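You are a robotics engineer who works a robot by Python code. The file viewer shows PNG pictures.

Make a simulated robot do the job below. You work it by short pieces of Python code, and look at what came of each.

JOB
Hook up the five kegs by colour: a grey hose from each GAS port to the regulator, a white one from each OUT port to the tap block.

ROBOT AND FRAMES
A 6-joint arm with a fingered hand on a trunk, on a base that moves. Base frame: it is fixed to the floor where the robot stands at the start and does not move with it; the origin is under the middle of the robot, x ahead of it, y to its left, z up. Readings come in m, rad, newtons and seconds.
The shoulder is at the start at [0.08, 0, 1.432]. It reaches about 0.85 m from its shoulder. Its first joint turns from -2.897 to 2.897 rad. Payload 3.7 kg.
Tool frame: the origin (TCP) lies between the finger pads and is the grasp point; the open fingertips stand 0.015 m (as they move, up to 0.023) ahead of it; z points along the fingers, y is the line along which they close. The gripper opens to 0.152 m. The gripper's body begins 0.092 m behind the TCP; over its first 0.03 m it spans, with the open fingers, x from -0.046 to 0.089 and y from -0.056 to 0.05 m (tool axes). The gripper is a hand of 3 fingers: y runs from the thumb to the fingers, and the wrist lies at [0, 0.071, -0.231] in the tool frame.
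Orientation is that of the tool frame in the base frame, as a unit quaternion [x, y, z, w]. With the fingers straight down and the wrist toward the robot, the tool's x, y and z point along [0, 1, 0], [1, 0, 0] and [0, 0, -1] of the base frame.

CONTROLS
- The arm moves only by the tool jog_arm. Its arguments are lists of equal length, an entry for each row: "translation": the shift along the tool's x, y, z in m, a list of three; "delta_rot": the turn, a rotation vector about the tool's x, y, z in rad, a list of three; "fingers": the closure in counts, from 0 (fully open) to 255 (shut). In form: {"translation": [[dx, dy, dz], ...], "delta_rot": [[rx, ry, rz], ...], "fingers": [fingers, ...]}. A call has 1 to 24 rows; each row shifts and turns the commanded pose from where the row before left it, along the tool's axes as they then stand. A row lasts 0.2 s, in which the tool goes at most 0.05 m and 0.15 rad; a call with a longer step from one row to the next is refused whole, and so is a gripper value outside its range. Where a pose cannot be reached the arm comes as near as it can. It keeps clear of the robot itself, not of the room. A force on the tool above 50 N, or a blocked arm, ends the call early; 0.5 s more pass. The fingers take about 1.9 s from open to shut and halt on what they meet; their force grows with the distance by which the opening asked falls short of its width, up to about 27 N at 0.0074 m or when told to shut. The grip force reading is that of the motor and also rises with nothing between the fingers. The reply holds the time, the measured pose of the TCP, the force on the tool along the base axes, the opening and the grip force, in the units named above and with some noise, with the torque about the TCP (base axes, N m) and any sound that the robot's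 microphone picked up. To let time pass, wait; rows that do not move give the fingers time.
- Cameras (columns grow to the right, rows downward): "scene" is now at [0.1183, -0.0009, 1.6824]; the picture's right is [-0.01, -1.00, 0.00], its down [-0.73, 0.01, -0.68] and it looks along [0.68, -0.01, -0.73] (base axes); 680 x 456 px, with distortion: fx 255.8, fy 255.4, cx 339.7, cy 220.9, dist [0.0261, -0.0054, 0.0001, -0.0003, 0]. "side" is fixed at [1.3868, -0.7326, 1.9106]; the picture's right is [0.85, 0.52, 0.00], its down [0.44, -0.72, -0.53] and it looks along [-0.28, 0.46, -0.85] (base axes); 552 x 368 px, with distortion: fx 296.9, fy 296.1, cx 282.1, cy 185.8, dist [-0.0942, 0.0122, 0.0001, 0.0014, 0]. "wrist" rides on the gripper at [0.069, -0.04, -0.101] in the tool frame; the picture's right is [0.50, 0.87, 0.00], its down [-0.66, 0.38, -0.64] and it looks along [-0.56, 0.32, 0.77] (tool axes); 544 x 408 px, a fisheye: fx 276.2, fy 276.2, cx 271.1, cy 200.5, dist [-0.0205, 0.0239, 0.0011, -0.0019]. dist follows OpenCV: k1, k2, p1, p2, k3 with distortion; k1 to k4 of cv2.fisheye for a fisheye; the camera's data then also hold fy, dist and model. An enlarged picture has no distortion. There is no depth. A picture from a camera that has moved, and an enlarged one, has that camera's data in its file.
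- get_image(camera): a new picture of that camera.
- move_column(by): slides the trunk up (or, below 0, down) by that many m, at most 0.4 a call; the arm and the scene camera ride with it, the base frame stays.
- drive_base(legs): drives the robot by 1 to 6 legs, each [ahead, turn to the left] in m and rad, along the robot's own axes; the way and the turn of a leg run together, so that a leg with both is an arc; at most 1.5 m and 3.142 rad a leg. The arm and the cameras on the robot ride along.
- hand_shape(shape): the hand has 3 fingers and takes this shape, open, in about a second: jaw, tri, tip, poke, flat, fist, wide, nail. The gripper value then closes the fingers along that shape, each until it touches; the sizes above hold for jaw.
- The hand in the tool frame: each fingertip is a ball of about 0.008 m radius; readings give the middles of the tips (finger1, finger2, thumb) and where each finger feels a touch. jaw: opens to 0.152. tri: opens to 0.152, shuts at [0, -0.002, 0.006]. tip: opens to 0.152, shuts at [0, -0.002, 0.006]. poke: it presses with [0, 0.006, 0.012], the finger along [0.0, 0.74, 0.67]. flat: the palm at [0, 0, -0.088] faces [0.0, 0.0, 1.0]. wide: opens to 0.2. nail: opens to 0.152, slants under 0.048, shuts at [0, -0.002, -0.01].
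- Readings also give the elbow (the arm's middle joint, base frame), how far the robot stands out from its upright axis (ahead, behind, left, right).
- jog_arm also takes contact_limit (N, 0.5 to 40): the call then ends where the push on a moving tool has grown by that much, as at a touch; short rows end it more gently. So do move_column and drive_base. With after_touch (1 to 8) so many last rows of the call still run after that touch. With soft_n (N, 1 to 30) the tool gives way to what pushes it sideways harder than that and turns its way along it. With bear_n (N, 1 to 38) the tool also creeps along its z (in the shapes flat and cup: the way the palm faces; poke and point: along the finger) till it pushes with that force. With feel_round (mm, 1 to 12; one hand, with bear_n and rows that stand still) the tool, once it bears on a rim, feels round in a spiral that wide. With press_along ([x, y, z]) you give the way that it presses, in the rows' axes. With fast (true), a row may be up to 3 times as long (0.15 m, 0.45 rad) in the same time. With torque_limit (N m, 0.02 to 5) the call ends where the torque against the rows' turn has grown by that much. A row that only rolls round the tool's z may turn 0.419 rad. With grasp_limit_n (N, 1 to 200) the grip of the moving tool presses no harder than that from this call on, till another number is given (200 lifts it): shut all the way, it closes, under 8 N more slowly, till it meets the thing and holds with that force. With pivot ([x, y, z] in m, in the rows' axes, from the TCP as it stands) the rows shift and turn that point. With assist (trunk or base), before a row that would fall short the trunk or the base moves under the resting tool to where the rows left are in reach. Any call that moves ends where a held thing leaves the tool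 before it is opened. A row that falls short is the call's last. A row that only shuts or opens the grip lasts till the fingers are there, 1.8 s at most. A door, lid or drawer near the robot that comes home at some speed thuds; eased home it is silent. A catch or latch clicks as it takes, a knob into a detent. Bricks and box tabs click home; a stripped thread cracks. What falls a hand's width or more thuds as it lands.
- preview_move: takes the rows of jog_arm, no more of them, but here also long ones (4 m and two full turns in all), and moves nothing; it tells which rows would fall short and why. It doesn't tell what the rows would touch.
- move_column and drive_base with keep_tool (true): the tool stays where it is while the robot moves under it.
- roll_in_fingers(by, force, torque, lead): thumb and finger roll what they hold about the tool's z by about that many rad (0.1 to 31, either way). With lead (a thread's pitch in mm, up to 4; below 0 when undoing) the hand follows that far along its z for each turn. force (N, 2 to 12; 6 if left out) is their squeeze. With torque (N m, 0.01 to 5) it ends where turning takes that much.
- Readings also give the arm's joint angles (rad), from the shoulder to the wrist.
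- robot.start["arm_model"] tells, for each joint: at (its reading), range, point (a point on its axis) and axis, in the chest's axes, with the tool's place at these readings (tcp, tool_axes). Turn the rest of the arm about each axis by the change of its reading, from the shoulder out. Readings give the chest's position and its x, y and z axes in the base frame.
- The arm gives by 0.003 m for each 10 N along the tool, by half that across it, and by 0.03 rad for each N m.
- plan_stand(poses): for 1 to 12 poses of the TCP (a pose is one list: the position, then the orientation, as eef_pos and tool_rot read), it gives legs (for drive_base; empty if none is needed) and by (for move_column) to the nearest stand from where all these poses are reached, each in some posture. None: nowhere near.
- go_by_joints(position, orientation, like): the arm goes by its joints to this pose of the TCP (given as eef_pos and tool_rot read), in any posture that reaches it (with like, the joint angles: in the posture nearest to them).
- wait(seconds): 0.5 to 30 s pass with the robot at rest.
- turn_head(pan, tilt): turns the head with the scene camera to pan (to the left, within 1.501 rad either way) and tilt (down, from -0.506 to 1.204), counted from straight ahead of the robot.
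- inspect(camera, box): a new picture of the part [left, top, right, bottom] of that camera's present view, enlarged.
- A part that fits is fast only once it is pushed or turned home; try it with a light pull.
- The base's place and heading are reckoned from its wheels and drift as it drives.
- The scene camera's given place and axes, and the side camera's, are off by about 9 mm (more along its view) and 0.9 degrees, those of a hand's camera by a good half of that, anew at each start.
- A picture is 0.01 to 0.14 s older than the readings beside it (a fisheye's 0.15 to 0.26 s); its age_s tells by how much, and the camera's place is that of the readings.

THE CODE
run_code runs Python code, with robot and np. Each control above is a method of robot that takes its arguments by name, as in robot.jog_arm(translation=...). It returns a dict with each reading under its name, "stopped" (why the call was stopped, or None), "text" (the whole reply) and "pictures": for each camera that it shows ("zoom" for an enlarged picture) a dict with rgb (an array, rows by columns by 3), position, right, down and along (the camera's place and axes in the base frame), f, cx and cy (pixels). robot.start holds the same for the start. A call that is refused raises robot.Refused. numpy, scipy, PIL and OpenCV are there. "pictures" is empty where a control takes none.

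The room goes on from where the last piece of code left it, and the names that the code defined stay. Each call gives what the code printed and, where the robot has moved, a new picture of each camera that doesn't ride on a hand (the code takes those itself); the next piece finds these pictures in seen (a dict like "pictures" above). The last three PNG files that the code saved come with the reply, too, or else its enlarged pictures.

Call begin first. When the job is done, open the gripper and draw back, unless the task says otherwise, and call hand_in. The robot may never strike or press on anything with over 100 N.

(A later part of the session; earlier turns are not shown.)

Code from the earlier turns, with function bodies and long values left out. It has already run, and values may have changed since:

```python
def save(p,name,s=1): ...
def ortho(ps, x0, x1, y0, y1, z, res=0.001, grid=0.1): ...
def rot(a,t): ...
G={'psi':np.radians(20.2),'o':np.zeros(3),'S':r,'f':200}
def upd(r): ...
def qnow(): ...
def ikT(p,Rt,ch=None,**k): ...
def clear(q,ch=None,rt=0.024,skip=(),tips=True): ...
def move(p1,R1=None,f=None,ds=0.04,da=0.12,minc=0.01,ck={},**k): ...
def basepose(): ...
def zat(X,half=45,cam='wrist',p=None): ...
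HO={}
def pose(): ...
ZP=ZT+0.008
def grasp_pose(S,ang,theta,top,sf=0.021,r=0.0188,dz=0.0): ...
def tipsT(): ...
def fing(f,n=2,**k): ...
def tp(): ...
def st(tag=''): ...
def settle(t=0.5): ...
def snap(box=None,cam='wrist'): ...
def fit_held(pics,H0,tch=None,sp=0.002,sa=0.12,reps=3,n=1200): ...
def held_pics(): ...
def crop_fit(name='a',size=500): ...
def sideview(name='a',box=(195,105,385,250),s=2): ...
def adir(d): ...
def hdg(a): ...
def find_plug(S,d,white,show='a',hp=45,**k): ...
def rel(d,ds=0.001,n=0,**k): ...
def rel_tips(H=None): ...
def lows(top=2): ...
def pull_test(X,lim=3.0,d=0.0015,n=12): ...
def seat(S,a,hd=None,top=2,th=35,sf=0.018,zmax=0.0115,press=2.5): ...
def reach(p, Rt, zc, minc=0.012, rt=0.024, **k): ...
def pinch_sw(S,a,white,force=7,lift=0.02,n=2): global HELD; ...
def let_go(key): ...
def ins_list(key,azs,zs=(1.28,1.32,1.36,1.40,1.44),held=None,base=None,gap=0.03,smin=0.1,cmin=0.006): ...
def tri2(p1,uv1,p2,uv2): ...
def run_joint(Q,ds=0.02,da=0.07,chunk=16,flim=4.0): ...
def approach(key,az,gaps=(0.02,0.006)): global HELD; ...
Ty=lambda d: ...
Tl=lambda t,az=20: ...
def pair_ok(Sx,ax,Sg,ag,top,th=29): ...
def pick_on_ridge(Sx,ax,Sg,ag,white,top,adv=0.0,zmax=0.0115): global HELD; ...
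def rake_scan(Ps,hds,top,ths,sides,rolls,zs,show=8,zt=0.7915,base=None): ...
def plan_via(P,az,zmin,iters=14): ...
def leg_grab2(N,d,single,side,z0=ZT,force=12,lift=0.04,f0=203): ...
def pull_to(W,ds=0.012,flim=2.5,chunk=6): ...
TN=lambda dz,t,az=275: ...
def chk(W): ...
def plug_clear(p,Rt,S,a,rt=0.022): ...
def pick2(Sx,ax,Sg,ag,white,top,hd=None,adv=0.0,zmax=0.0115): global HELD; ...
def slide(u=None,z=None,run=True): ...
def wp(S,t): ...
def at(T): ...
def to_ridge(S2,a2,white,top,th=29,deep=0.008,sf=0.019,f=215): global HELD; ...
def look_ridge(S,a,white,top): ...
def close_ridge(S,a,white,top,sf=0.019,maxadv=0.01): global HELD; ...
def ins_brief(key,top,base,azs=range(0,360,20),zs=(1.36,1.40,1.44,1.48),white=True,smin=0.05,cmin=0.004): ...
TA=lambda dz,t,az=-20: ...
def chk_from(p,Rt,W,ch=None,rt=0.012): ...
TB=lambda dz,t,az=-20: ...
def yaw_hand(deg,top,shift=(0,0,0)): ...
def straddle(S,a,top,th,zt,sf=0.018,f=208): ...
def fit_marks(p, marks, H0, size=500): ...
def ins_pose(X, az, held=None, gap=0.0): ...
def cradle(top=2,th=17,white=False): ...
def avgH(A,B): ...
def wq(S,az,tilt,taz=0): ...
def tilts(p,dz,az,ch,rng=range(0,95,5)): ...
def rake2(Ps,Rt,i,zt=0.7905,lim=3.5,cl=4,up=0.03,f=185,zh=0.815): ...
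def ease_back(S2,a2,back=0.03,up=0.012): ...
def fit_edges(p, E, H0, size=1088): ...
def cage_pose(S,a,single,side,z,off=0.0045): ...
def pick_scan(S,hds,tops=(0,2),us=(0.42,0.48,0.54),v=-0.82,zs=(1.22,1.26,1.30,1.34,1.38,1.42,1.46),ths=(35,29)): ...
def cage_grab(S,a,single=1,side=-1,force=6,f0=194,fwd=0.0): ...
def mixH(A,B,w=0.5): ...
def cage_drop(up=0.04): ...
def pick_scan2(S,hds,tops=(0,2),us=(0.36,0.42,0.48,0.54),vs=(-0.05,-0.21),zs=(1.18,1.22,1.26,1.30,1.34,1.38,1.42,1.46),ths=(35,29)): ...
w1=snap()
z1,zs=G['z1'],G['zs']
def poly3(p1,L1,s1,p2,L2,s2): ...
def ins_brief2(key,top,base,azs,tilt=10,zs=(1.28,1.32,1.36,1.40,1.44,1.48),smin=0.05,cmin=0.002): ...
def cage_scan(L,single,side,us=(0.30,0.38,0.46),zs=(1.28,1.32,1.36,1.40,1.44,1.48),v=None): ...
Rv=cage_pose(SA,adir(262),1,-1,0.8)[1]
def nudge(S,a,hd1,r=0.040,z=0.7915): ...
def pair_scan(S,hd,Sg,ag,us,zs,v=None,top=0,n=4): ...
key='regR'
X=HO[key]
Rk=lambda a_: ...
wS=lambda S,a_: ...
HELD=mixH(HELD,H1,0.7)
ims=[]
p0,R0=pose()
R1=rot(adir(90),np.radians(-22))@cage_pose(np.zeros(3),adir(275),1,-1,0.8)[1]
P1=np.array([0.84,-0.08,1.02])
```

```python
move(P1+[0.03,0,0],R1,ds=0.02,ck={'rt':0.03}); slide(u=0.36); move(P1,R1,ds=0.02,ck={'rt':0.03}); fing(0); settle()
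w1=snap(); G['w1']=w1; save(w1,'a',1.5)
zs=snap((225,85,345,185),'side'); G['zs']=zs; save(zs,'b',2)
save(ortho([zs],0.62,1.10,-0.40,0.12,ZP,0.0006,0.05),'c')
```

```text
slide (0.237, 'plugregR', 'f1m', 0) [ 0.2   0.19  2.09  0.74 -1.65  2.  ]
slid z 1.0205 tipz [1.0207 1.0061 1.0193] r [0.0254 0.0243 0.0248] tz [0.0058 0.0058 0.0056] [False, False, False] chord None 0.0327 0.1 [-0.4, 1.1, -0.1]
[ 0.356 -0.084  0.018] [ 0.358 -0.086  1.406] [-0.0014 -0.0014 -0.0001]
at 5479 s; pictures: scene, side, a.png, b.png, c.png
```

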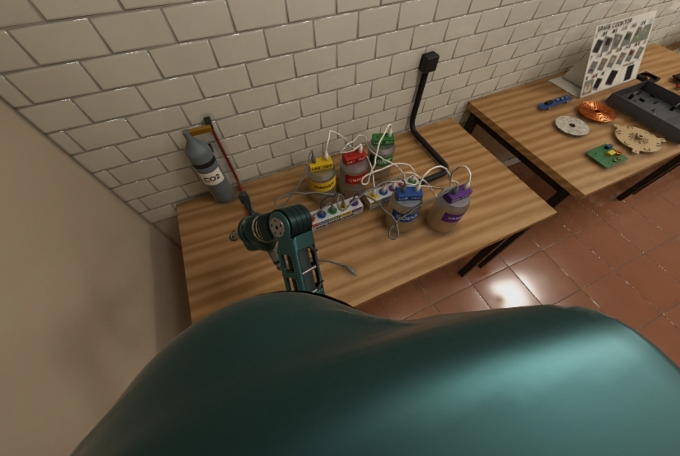

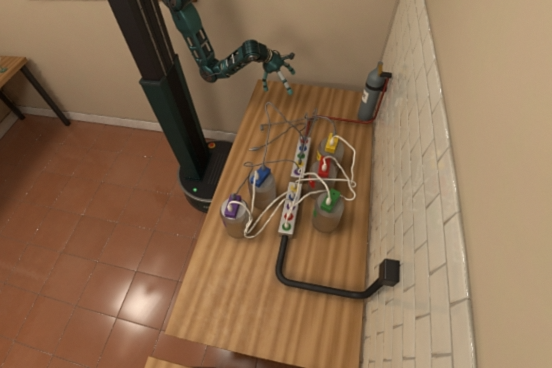

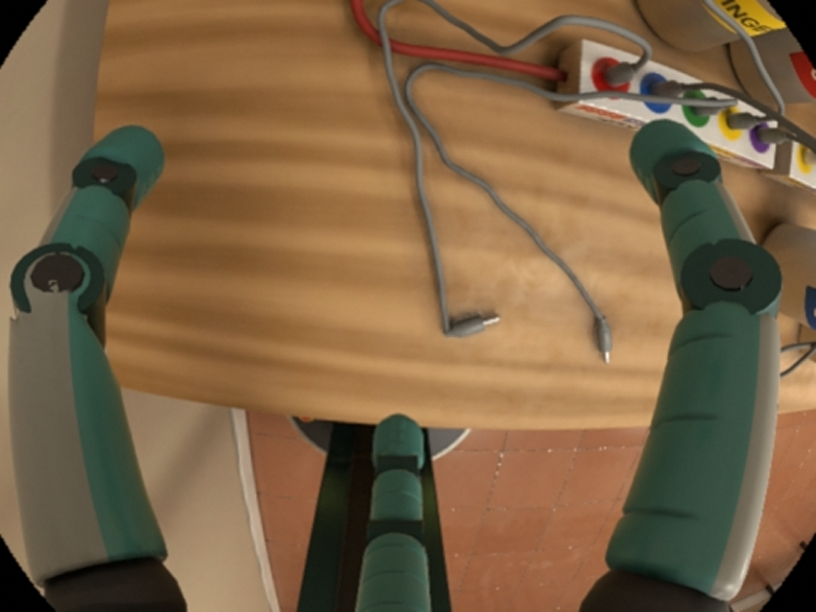

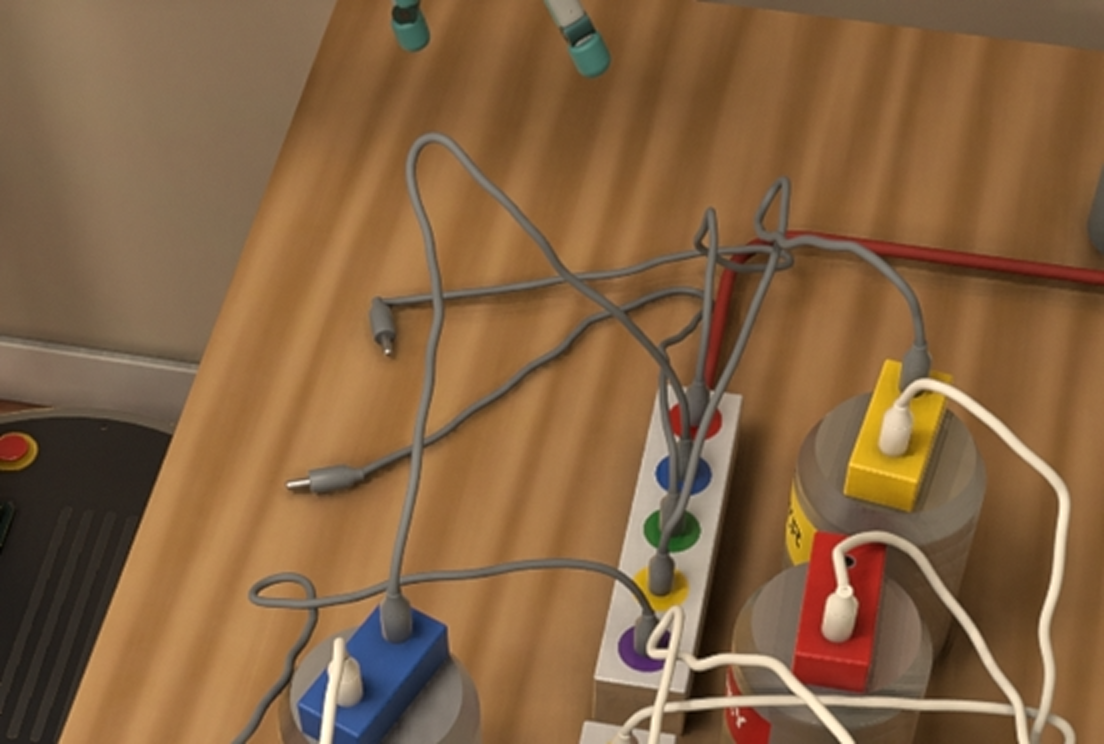

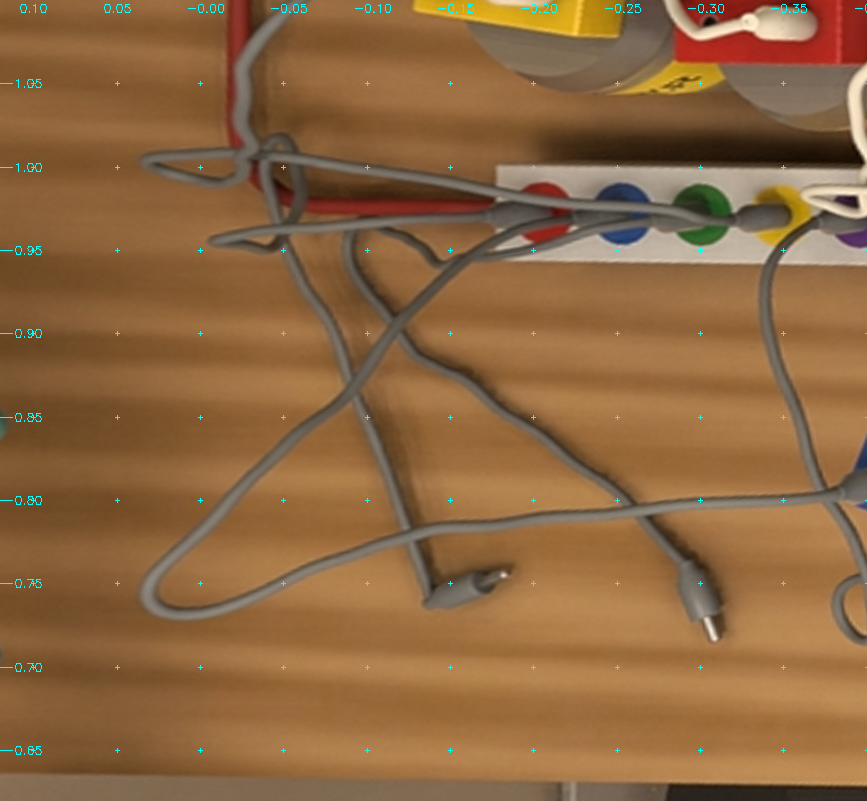

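```python
fing(110); move([0.76,-0.16,0.90],Rv,ds=0.02,ck={'rt':0.055}); move([0.755,-0.17,0.875],Rv,ds=0.015,ck={'rt':0.055}); settle(); print(qnow().round(2))
SA,aA=find_plug((0.752,-0.172),292,False,'a',sp=0.006)
print(nudge(SA,aA,256))
move([0.755,-0.29,0.875],Rv,ds=0.015,ck={'rt':0.02}); fing(110); settle()
S4,a4=find_plug((0.732,-0.303),197,False,'b',sp=0.006)
print(nudge(S4,a4,232))
move([0.78,-0.24,0.885],Rv,ds=0.015,ck={'rt':0.02}); fing(60); settle()
w=snap(); save(ortho([w],0.64,0.88,-0.38,-0.08,ZP,0.0004,0.02),'c')
```

```text
[ 0.49  0.04  1.82  0.68 -1.67  1.9 ]
plug [ 0.7496 -0.1679  0.7886] -68.0 0.618
down z 0.7975 tipz [0.7913 0.7924 0.7913] r [0.0132 0.0137 0.0134] tz [0.0063 0.0051 0.0062] [False, True, False] chord None 0.0097 0.0 [0.3, -0.1, 1.2]
True
plug [ 0.7274 -0.3027  0.7875] -157.7 0.644
down z 0.7985 tipz [0.793  0.7934 0.7931] r [0.012  0.0133 0.0128] tz [0.0055 0.0051 0.0055] [True, False, False] chord None 0.0103 0.0 [-1.1, 1.8, 1.1]
True
at 5514 s; pictures: scene, side, a.png, b.png, c.png
```

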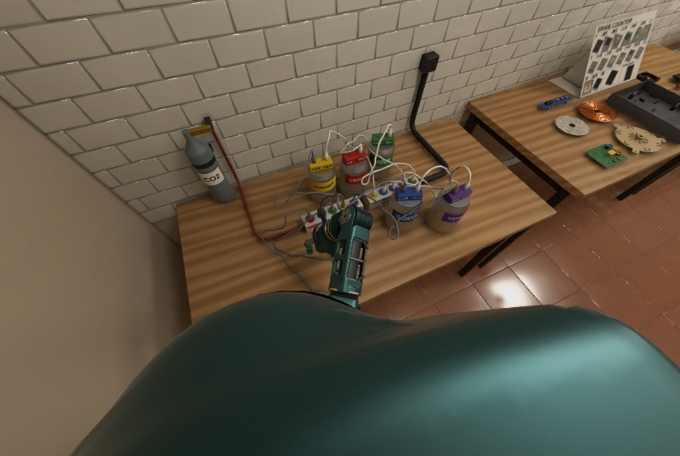

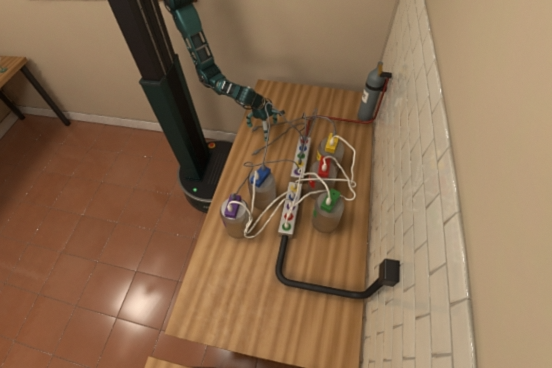

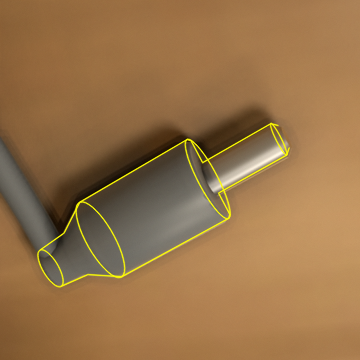

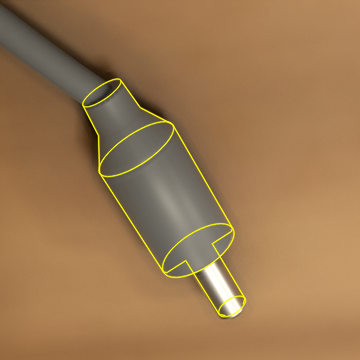

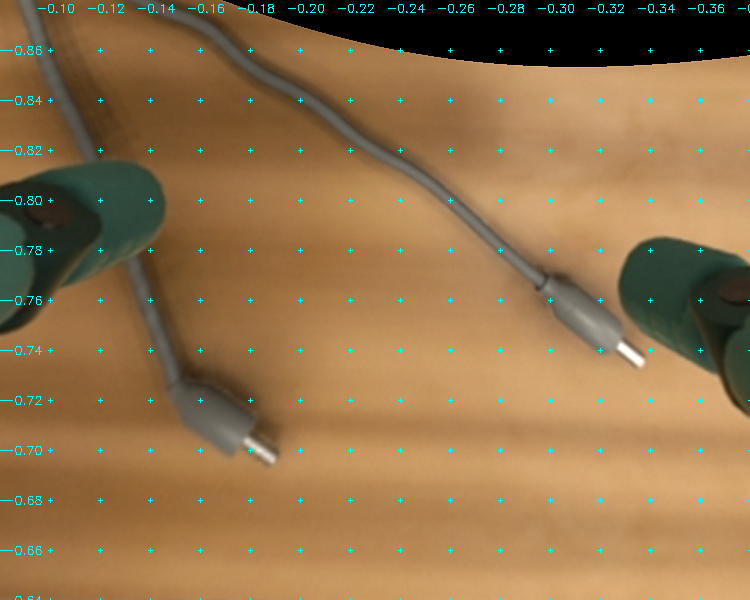

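```python
SA,aA=find_plug((0.704,-0.178),234,False,'a',sp=0.003); S4,a4=find_plug((0.743,-0.326),231,False,'b',sp=0.003)
for hd in (238,244):
    print(hd); pair_scan(SA,hd,S4,a4,(0.20,0.24,0.28,0.32,0.36,0.40),(1.10,1.13,1.16,1.19,1.22),n=4)
```

```text
plug [ 0.7042 -0.1781  0.7876] -125.3 0.73
plug [ 0.7442 -0.3249  0.7875] -128.8 0.696
238
(0.09, 0.2, 1.13, (0.0764, 'blocks', 'palm'), [2.8, 2.7, 2.8, 2.7], [-0.21, 0.64, 1.38, -0.81, -1.8, 2.8])
(0.08, 0.24, 1.19, (0.0764, 'blocks', 'palm'), [2.9, 2.7, 2.9, 2.8], [-0.22, 0.47, 1.46, -0.8, -1.74, 2.88])
(0.07, 0.32, 1.22, (0.0764, 'blocks', 'palm'), [2.9, 2.7, 2.8, 2.7], [-0.27, 0.23, 1.73, -0.81, -1.79, 2.89])
(0.07, 0.24, 1.16, (0.0764, 'blocks', 'palm'), [2.8, 2.7, 2.8, 2.7], [-0.22, 0.5, 1.53, -0.81, -1.81, 2.81])
244
(0.11, 0.28, 1.22, (0.0764, 'blocks', 'palm'), [2.8, 2.7, 2.8, 2.7], [-0.27, 0.28, 1.65, -0.78, -1.7, 2.84])
(0.11, 0.2, 1.13, (0.0764, 'blocks', 'palm'), [2.7, 2.6, 2.8, 2.7], [-0.22, 0.58, 1.49, -0.79, -1.78, 2.71])
(0.1, 0.32, 1.22, (0.0764, 'blocks', 'palm'), [2.8, 2.7, 2.8, 2.7], [-0.3, 0.17, 1.8, -0.8, -1.75, 2.83])
(0.1, 0.24, 1.19, (0.0764, 'blocks', 'palm'), [2.8, 2.7, 2.9, 2.8], [-0.24, 0.42, 1.55, -0.78, -1.71, 2.8])
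at 5514 s; pictures: a.png, b.png
```

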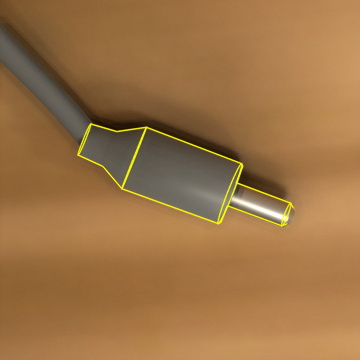

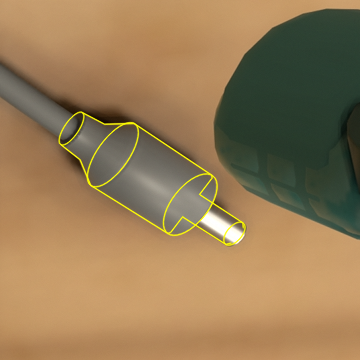

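```python
fing(200); rel([0,0.08,0.02],0.015); slide(u=0.28)
top=0; G['top']=0; hd=243
p,Rt=grasp_pose(SA,np.radians(hd),np.radians(35),top,dz=0.06)
reach(p,Rt,1.20)
fing(110); settle()
SA,aA=find_plug(SA,hdg(aA),False,'a',sp=0.003)
S4b,a4b=find_plug(S4,hdg(a4),False,'b',sp=0.003)
save(snap([100,0,544,408]),'c',1.4)
pair_ok(SA,adir(hd),S4,a4,0); print(clear(qnow(),rt=0.05))
```

```text
slide (0.1487, 'table', 'f2m', 0) [ 0.35  0.3   1.57  0.66 -1.6   2.01]
slid z 0.9045 tipz [0.899  0.898  0.8977] r [0.0249 0.0245 0.0248] tz [0.0055 0.0065 0.0068] [False, False, False] chord None 0.0331 0.0 [-0.5, 1.0, 0.1]
[ 0.276 -0.086  0.023] [ 0.28  -0.087  1.404] [-0.0017  0.0006 -0.0005]
posture [[-0.25, 0.37, 1.83, -0.84, -1.9, 2.65]]
plug [ 0.7029 -0.1785  0.7875] -125.2 0.699
plug [ 0.7439 -0.3237  0.7875] -129.0 0.417
pair 0.18 (0.0764, 'blocks', 'palm', 3) [-0.25  0.31  1.7  -0.8  -1.77  2.8 ] [ 0.1   0.54  1.27 -0.83 -1.55  2.78]
(0.0451, 'table', 'f2tip')
at 5529 s; pictures: scene, side, a.png, b.png, c.png
```

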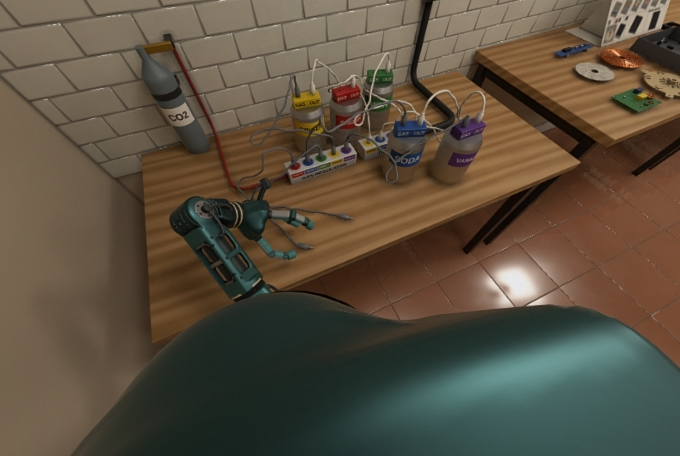

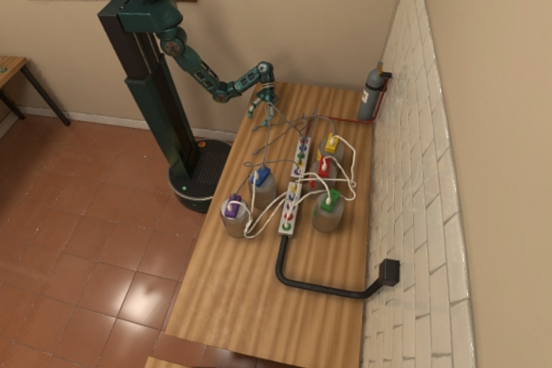

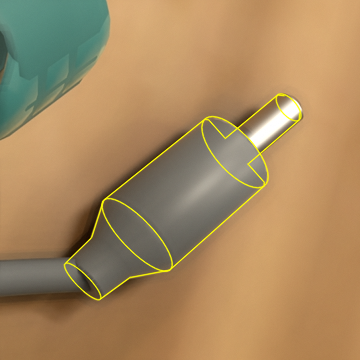

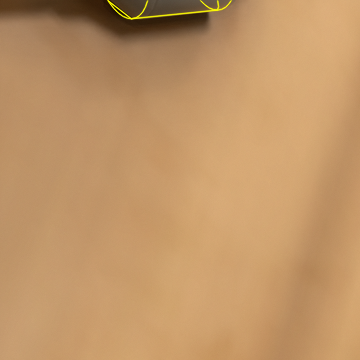

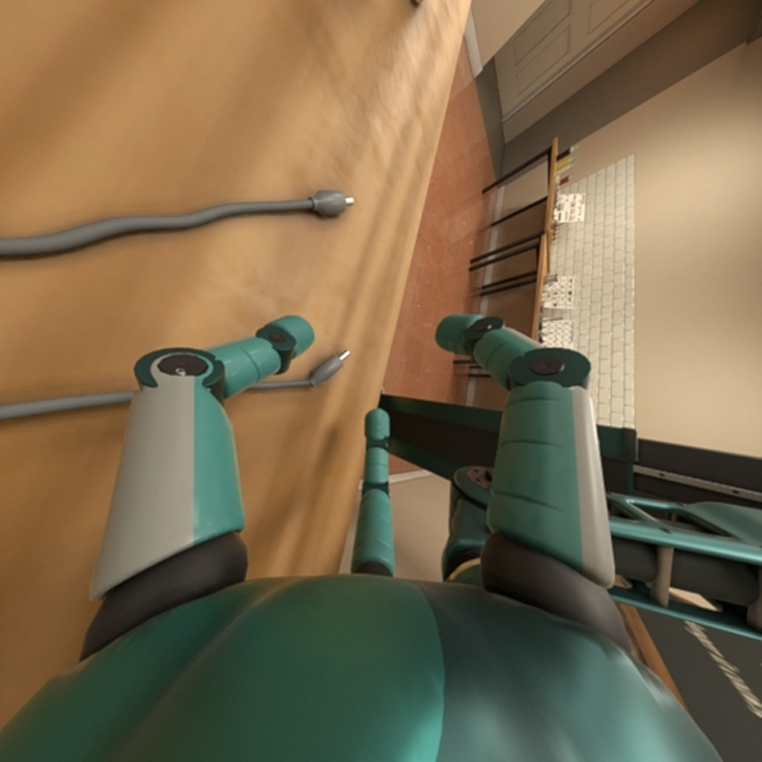

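```python
S4=S4+[-0.001,-0.0003,0]
ok=seat(SA,aA,241,0)
if ok:
    pinch_sw(SA,aA,False,force=6,lift=0.021,n=1)
save(snap([100,0,444,344]),'c'); print(qnow().round(2))
```

```text
208 z 0.8017 tipz [0.8165 0.7894 0.7894] r [0.0218 0.022  0.0224] tz [0.0055 0.0058 0.0058] [False, False, True] chord None 0.0277 0.1 [0.4, 0.7, -0.6]
219 z 0.7996 tipz [0.8089 0.7893 0.7897] r [0.0154 0.0177 0.0166] tz [0.0058 0.0063 0.0056] [False, True, True] chord 19.3 0.0192 0.6 [1.9, 0.0, 3.9]
pinched z 0.7982 tipz [0.8025 0.7895 0.7897] r [0.0068 0.0159 0.0154] tz [0.0022 0.0049 0.0048] [False, True, True] chord 19.3 0.0183 6.1 [2.0, -1.1, 5.4]
lifted z 0.8178 tipz [0.8221 0.8085 0.808 ] r [0.0068 0.015  0.0155] tz [0.0022 0.0053 0.0061] [False, True, True] chord 15.2 0.0177 5.8 [-0.5, 0.3, -0.3]
held [ 0.4 -0.2 21.2] [0.521 0.283 0.805] th 36.4 score 0.553 off []
tips (behind shoulder, left, up) mm [[11.4, -0.0, 16.6], [17.7, -13.1, 3.3], [16.7, 13.4, 2.5]]
[-0.23  0.33  1.73 -0.82 -1.82  2.77]
at 5544 s; pictures: scene, side, a.png, c.png
```

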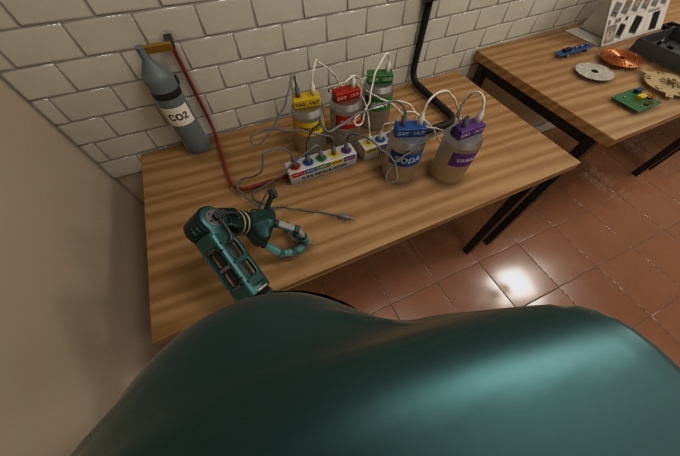

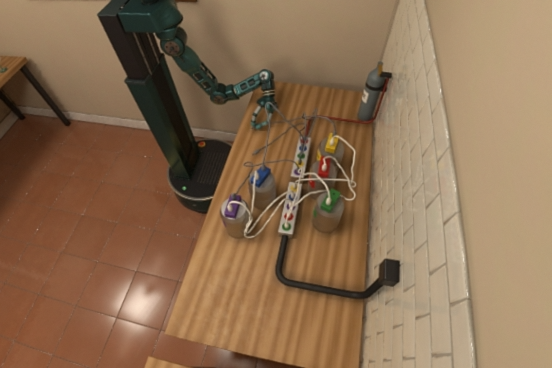

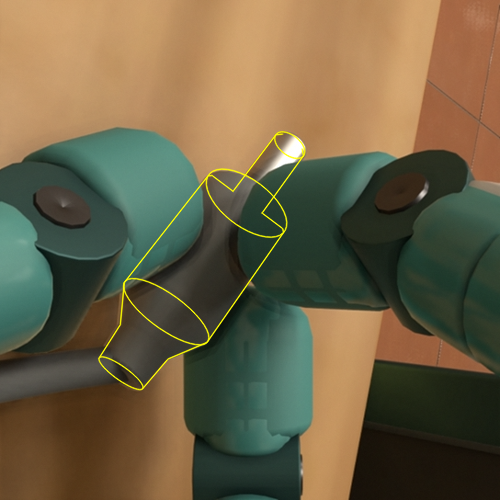

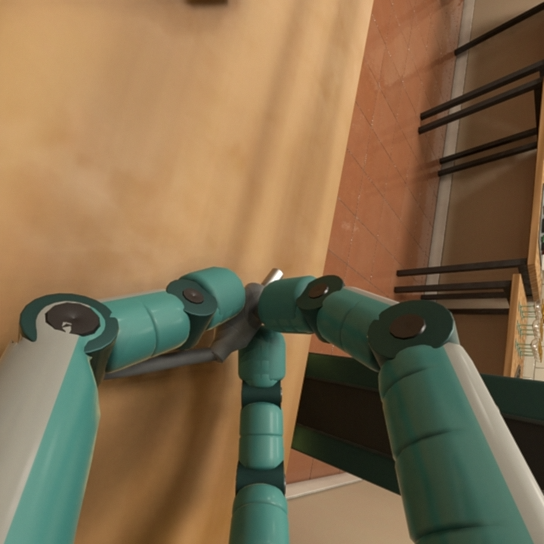

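```python
ease_back(S4,a4,back=0.04)
S2,a2=find_plug(S4,hdg(a4),False,'b',sp=0.002)
H=fit_held(held_pics()[:1],HELD,tp(),sa=0.1); rel_tips(H); crop_fit('a'); print(qnow().round(2))
save(snap(),'c',1.3)
```

```text
eased z 0.8288 tipz [0.8329 0.8195 0.819 ] r [0.0068 0.015  0.0155] tz [0.0022 0.0053 0.0061] [False, True, True] chord 13.9 0.0177 6.0 [0.9, 0.0, 0.0]
plug [ 0.7458 -0.3264  0.7884] -128.5 0.63
held [ 0.1  0.3 21.3] [0.516 0.306 0.8  ] th 36.9 score 0.534 off []
tips (behind shoulder, left, up) mm [[11.4, 0.1, 16.7], [17.5, -12.9, 3.2], [17.0, 13.6, 2.8]]
[ 0.08  0.6   1.33 -0.74 -1.63  2.8 ]
at 5548 s; pictures: scene, side, b.png, a.png, c.png
```

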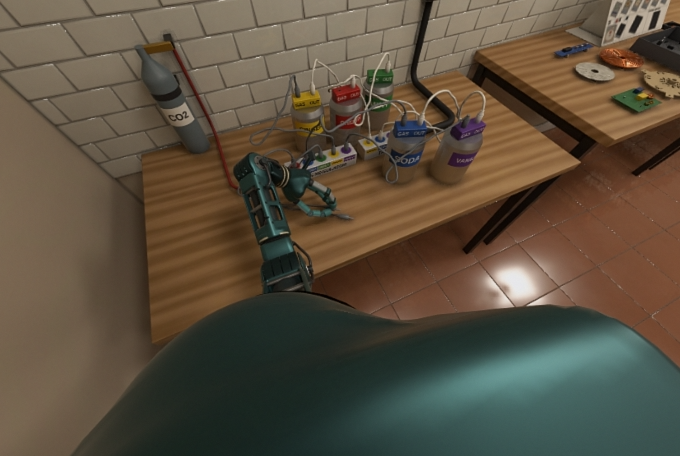

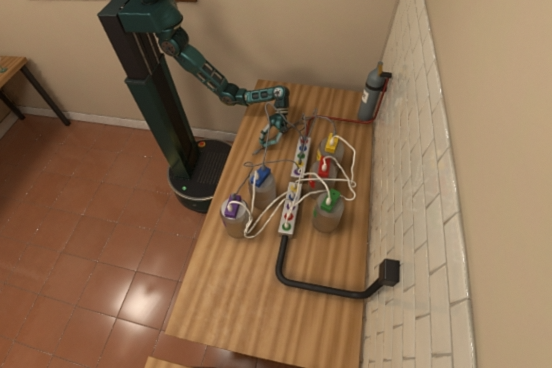

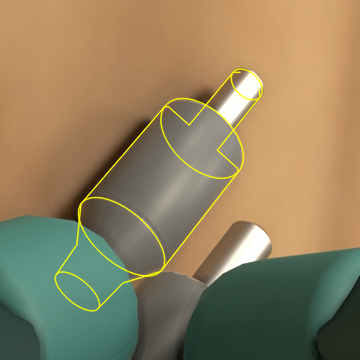

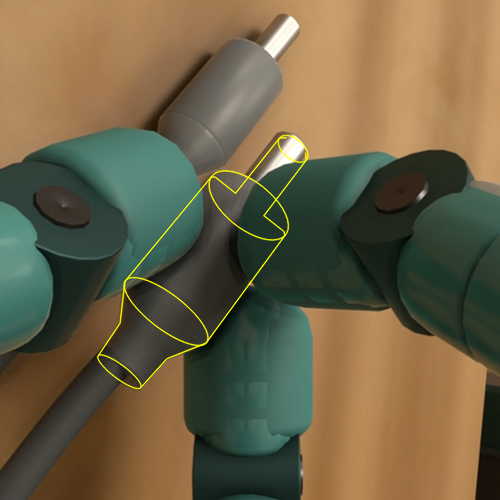

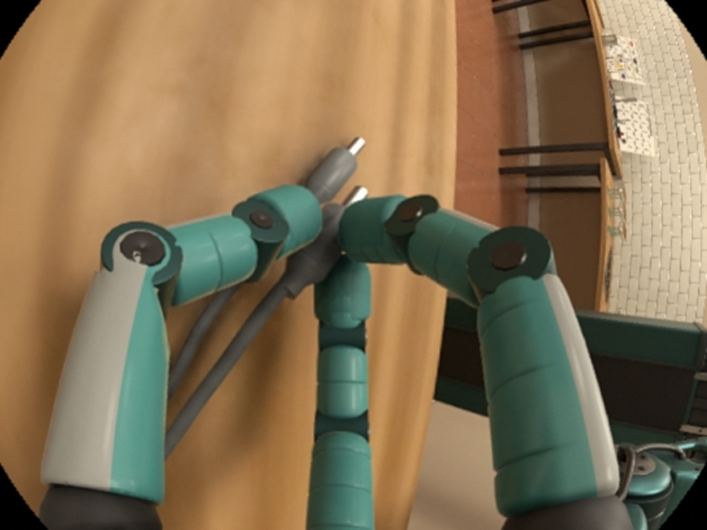

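```python
HELD=H; S4,a4=S2,a2
Sx,ax=to_ridge(S4,a4,False,0,deep=0.0085)
save(np.hstack([G['pic_over']['rgb'],G['pic_low']['rgb']]),'b')
```

```text
over twin z 0.8164 tipz [0.8205 0.8072 0.8057] r [0.0068 0.0155 0.0176] tz [0.0022 0.0061 0.0064] [False, True, True] chord 15.7 0.017 5.6 [0.2, -0.4, -1.4]
low z 0.8073 tipz [0.8216 0.7954 0.7961] r [0.0196 0.0201 0.0199] tz [0.0058 0.006  0.0059] [False, False, False] chord None 0.0235 0.0 [-0.4, -0.4, 0.7]
on ridge [ 0.7461 -0.3275  0.8026] -120.9 pitch 9.8 0.593 lower tips behind 20.5
at 5553 s; pictures: scene, side, a.png, b.png
```

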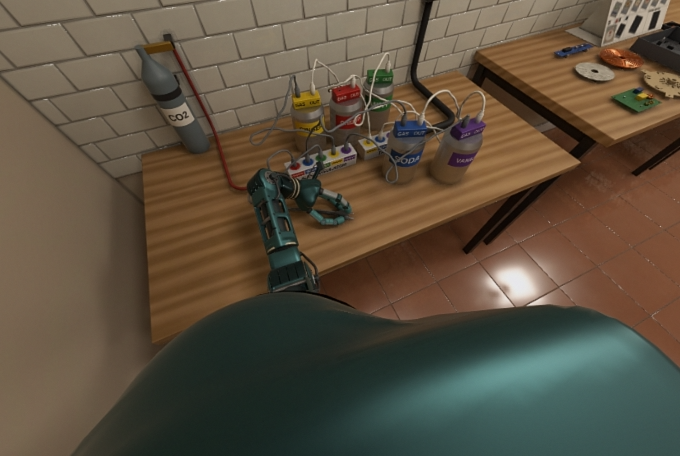

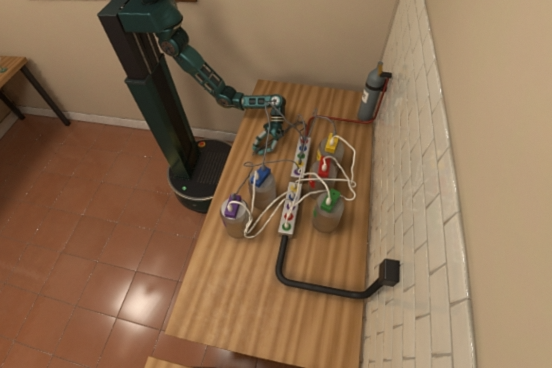

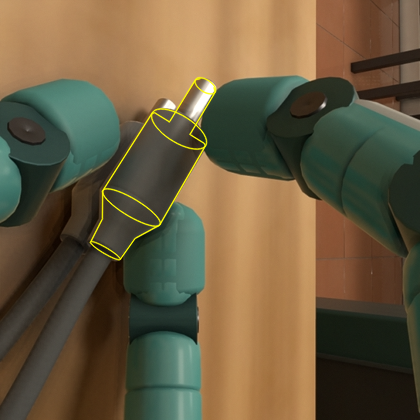

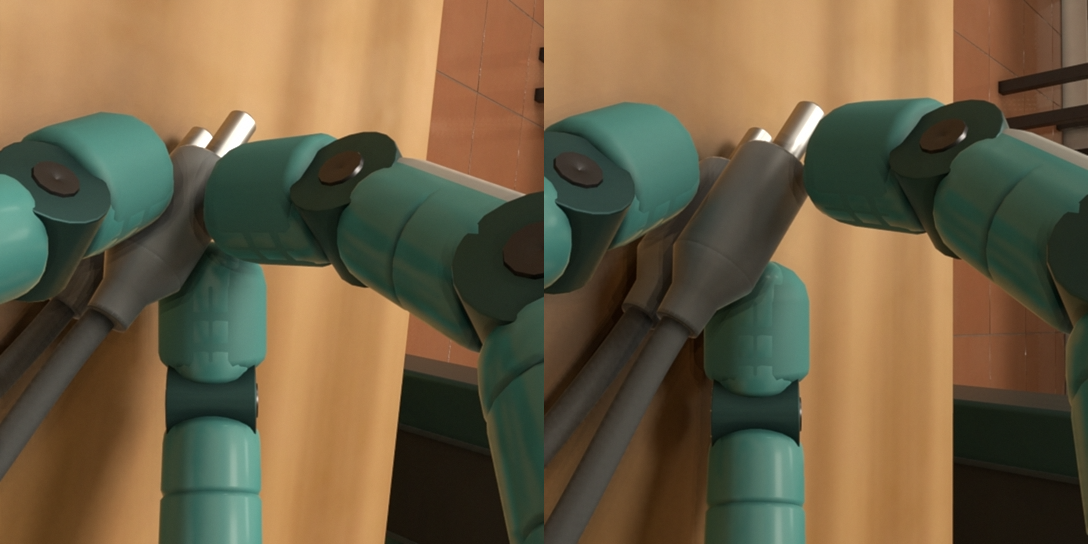

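```python
ah=adir(233)
rel(ah*0.003+[0,0,-0.0015],0.002,n=2); st()
Sx,ax=look_ridge(Sx,ax,False,0)
beh=(Sx-tipsT()[lows(0)].mean(0))@ax; dz=(Sx-ax*beh)[2]-tipsT()[lows(0),2].mean(); print(beh,dz)
if dz>0.004 and 0.014<beh<0.0195:
    close_ridge(Sx,ax,False,0,sf=beh)
save(snap([100,0,444,344]),'c')
```

```text
z 0.8058 tipz [0.8201 0.7939 0.7947] r [0.0196 0.0201 0.0199] tz [0.0058 0.006  0.0059] [False, False, False] chord None 0.0235 0.0 [-0.9, 0.1, 0.7]
on ridge [ 0.7467 -0.3256  0.8037] -122.2 pitch 9.1 0.561 lower tips behind 17.9
0.017867836791747013 0.006534782610861045
10 N z 0.8062 tipz [0.8157 0.7973 0.7977] r [0.0142 0.0141 0.014 ] tz [0.006  0.0061 0.0058] [True, True, True] chord 14.4 0.0144 7.0 [0.2, 0.3, -0.1]
up z 0.8175 tipz [0.827  0.8086 0.8088] r [0.0142 0.0141 0.0141] tz [0.006  0.0061 0.0058] [True, True, True] chord 16.1 0.0148 6.7 [1.0, 1.4, -0.2]
held [ 3.4  1.3 16.9] [0.392 0.163 0.906] th 25.1 score 0.516 off []
tips (behind shoulder, left, up) mm [[5.4, 0.5, 14.2], [14.8, -12.3, -4.5], [13.8, 12.5, -5.1]]
at 5556 s; pictures: scene, side, a.png, b.png, c.png
```

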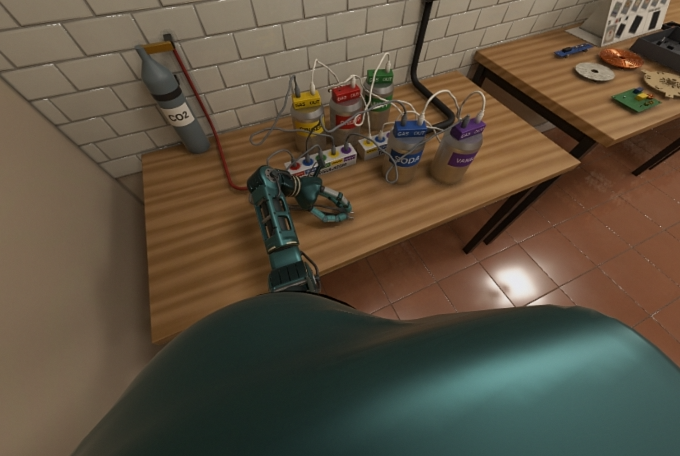

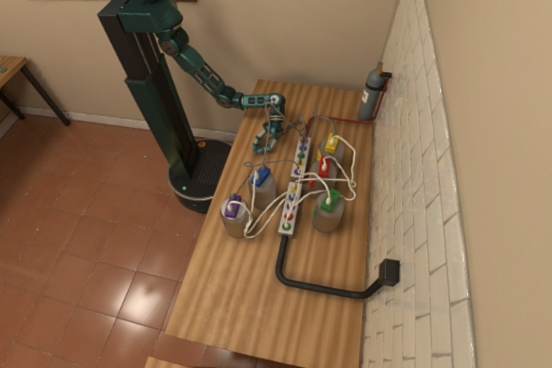

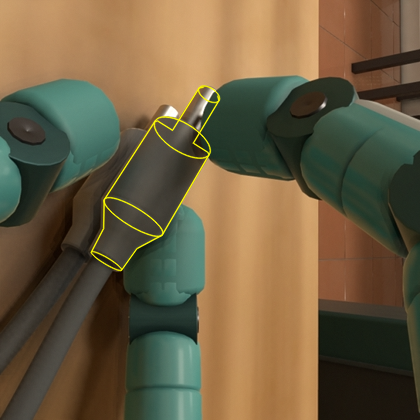

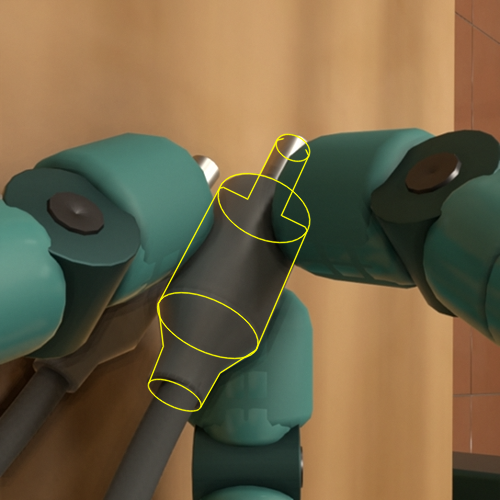

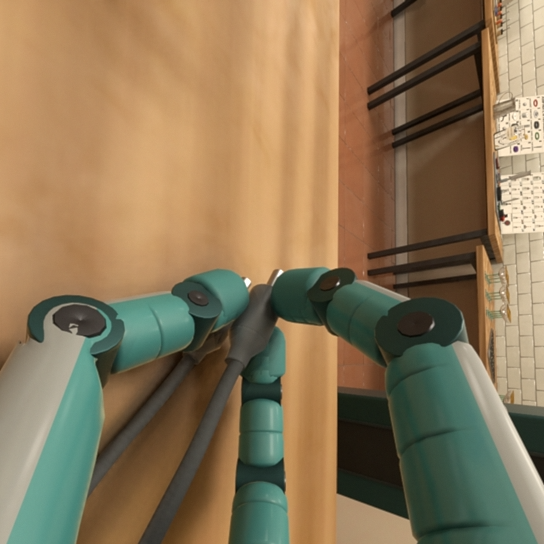

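```python
fing(255,4,grasp_limit_n=16); st('16')
fing(255,5,grasp_limit_n=200); st('full'); upd(robot.wait(seconds=2)); st()
H=fit_held(held_pics()[:1],HELD,tp(),sa=0.15); rel_tips(H); HELD=H; crop_fit('a'); print(tp())
key='Rg'; G['target']=key; X=HO[key]; print(X,HO['Ro'])
for u in (0.52,0.57):
    print(u); ins_list(key,(222,232,242,252),zs=(1.36,1.40,1.44,1.48),base=(u,basepose()[1]),smin=0.05,cmin=0.0)
zs=snap((300,130,375,205),'side'); save(zs,'b',2); G['zs']=zs
zh=zat(np.array([1.09,-0.45,1.0]),40,'scene'); save(zh,'c',1.5); G['zh']=zh
```

```text
16 z 0.8175 tipz [0.8282 0.8085 0.8086] r [0.0146 0.0149 0.0142] tz [0.0043 0.0046 0.0054] [True, True, True] chord 16.4 0.0148 11.5 [-0.3, 0.4, 0.2]
full z 0.8175 tipz [0.8261 0.8085 0.8086] r [0.0127 0.0149 0.0142] tz [0.0052 0.0046 0.0054] [True, True, True] chord 14.9 0.0144 18.6 [0.6, 0.3, 0.2]
 z 0.8175 tipz [0.8261 0.8085 0.8086] r [0.0127 0.0149 0.0142] tz [0.0052 0.0046 0.0054] [True, True, True] chord 15.6 0.0146 18.5 [-0.2, -0.4, 0.0]
held [ 3.1  1.  16.5] [0.328 0.138 0.935] th 20.8 score 0.552 off []
tips (behind shoulder, left, up) mm [[7.2, 0.4, 13.0], [15.5, -12.8, -5.7], [13.6, 12.0, -6.0]]
[[0.0066, 0.0046, 0.0073], [-0.0081, 0.0041, 0.0039], [0.0013, -0.0084, 0.0042]]
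[ 1.07966421 -0.45112694  0.97480342] [ 1.0789809  -0.49677355  0.97477581]
0.52
222 (0.29, 1.4, (0.0255, 'plugRo', 'f1m'), [0.85, 0.84, 0.91, 0.69, -1.17, 2.64])
222 (0.22, 1.36, (0.0255, 'plugRo', 'f1m'), [0.85, 0.86, 1.02, 0.66, -1.27, 2.73])
232 (0.26, 1.36, (0.0175, 'plugRo', 'f1m'), [0.86, 0.96, 0.81, 0.77, -1.31, 2.51])
232 (0.15, 1.4, (0.0175, 'plugRo', 'f1m'), [0.86, 0.96, 0.66, 0.8, -1.2, 2.4])
0.57
222 (0.35, 1.44, (0.0255, 'plugRo', 'f1m'), [0.92, 0.7, 1.05, 0.73, -1.21, 2.58])
222 (0.3, 1.48, (0.0255, 'plugRo', 'f1m'), [0.92, 0.7, 0.88, 0.78, -1.09, 2.46])
232 (0.38, 1.4, (0.0175, 'plugRo', 'f1m'), [0.93, 0.8, 1.0, 0.79, -1.37, 2.48])
232 (0.37, 1.36, (0.0175, 'plugRo', 'f1m'), [0.93, 0.82, 1.1, 0.78, -1.46, 2.57])
242 (0.32, 1.36, (0.0097, 'plugRo', 'f1m'), [0.93, 0.92, 0.91, 0.85, -1.52, 2.38])
242 (0.23, 1.4, (0.0097, 'plugRo', 'f1m'), [0.93, 0.91, 0.78, 0.86, -1.42, 2.28])
252 (0.13, 1.36, (0.0026, 'plugRo', 'f1m'), [0.93, 1.04, 0.64, 0.89, -1.55, 2.16])
at 5560 s; pictures: scene, side, a.png, b.png, c.png
```

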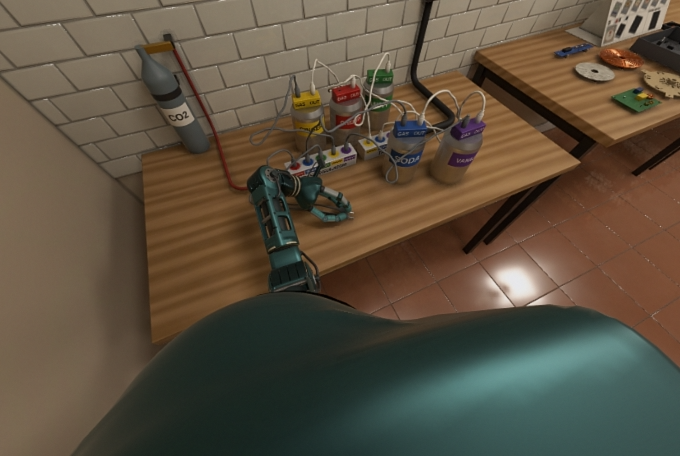

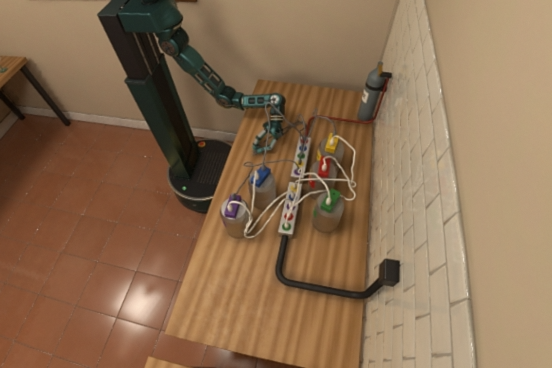

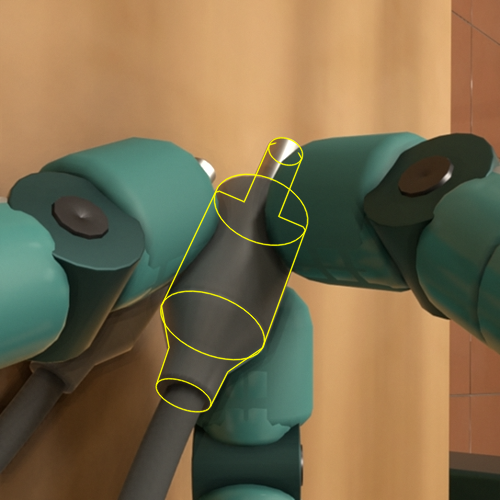

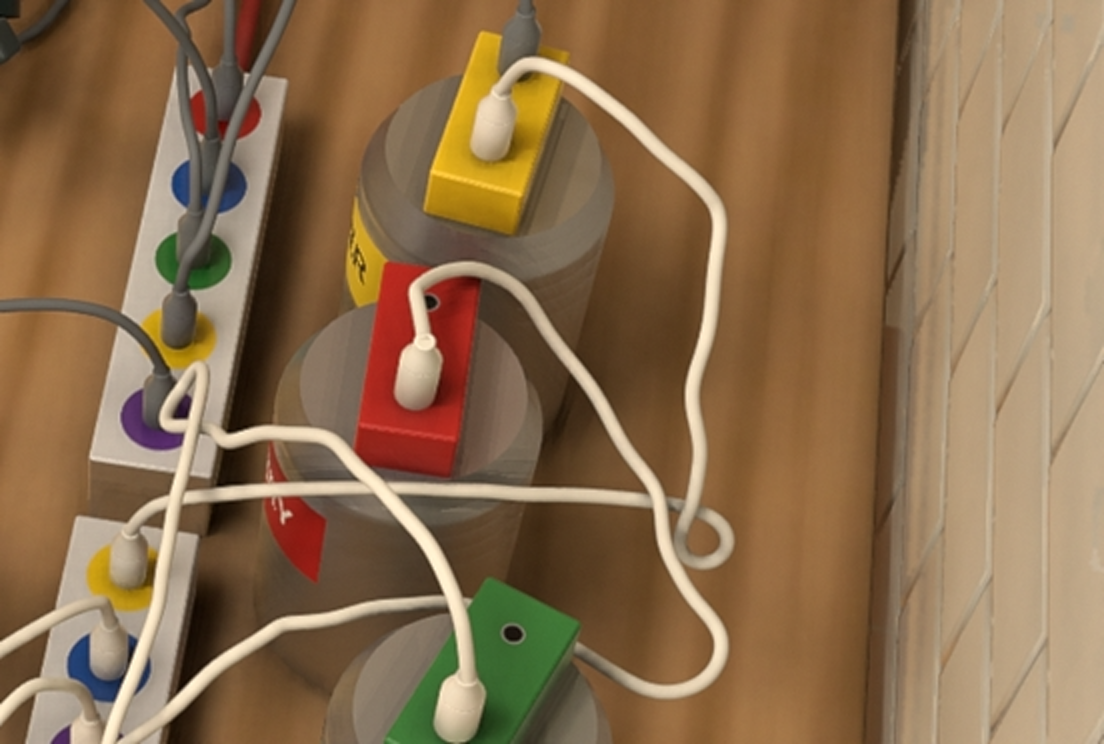

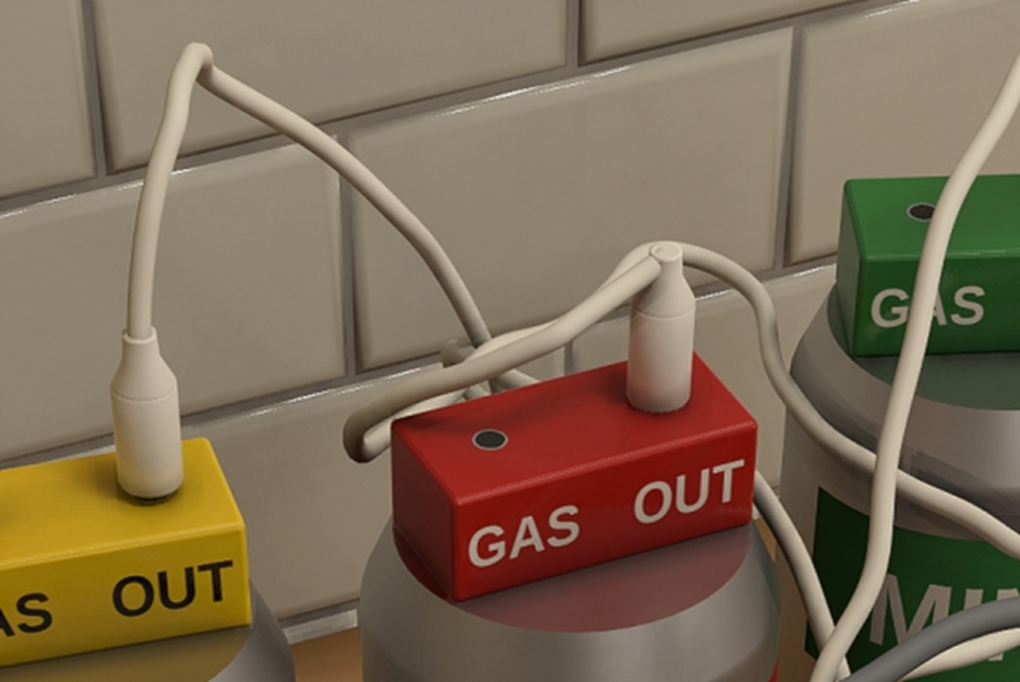

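```python
zs,zh=G['zs'],G['zh']
print('Rg',tri2(zh,np.array((490,439))/1.5,zs,np.array((432,302))/2),'Ro top',tri2(zh,np.array((667,252))/1.5,zs,np.array((427,342))/2))
for x in poly3(zh,[(640,278),(590,312),(545,340),(480,368),(420,388),(375,408),(354,432),(362,452)],1.5,zs,[(424,338),(420,312),(416,292),(430,276),(468,267),(505,280),(535,310),(570,360),(610,420)],2): print(x)
print(poly3(zs,[(535,310),(570,360),(610,420),(655,490),(680,580),(720,640)],2,zh,[(362,452),(400,415),(470,365),(540,335),(620,270),(670,245),(730,270),(765,310),(775,370)],1.5))
```

```text
Rg (array([ 1.08432198, -0.44742399,  0.97603061]), np.float64(0.008895258713177487)) Ro top (array([ 1.08331996, -0.49398893,  1.01131882]), np.float64(0.009434423272954991))
([1.074, -0.478, 1.016], np.float64(0.1))
([1.077, -0.467, 1.009], np.float64(0.1))
([1.083, -0.457, 1.002], np.float64(0.2))
([1.148, -0.47, 0.959], np.float64(0.0))
([1.11, -0.437, 0.98], np.float64(2.9))
([1.112, -0.429, 0.974], np.float64(9.3))
([1.113, -0.424, 0.968], np.float64(10.4))
([1.112, -0.423, 0.965], np.float64(6.2))
[([1.123, -0.445, 0.971], np.float64(0.0)), ([1.139, -0.463, 0.966], np.float64(0.0)), ([1.158, -0.482, 0.956], np.float64(0.1)), ([1.179, -0.505, 0.946], np.float64(0.2)), ([1.191, -0.549, 0.952], np.float64(0.2)), ([1.209, -0.565, 0.937], np.float64(0.3))]
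at 5560 s; pictures: none, as the robot has not moved
```

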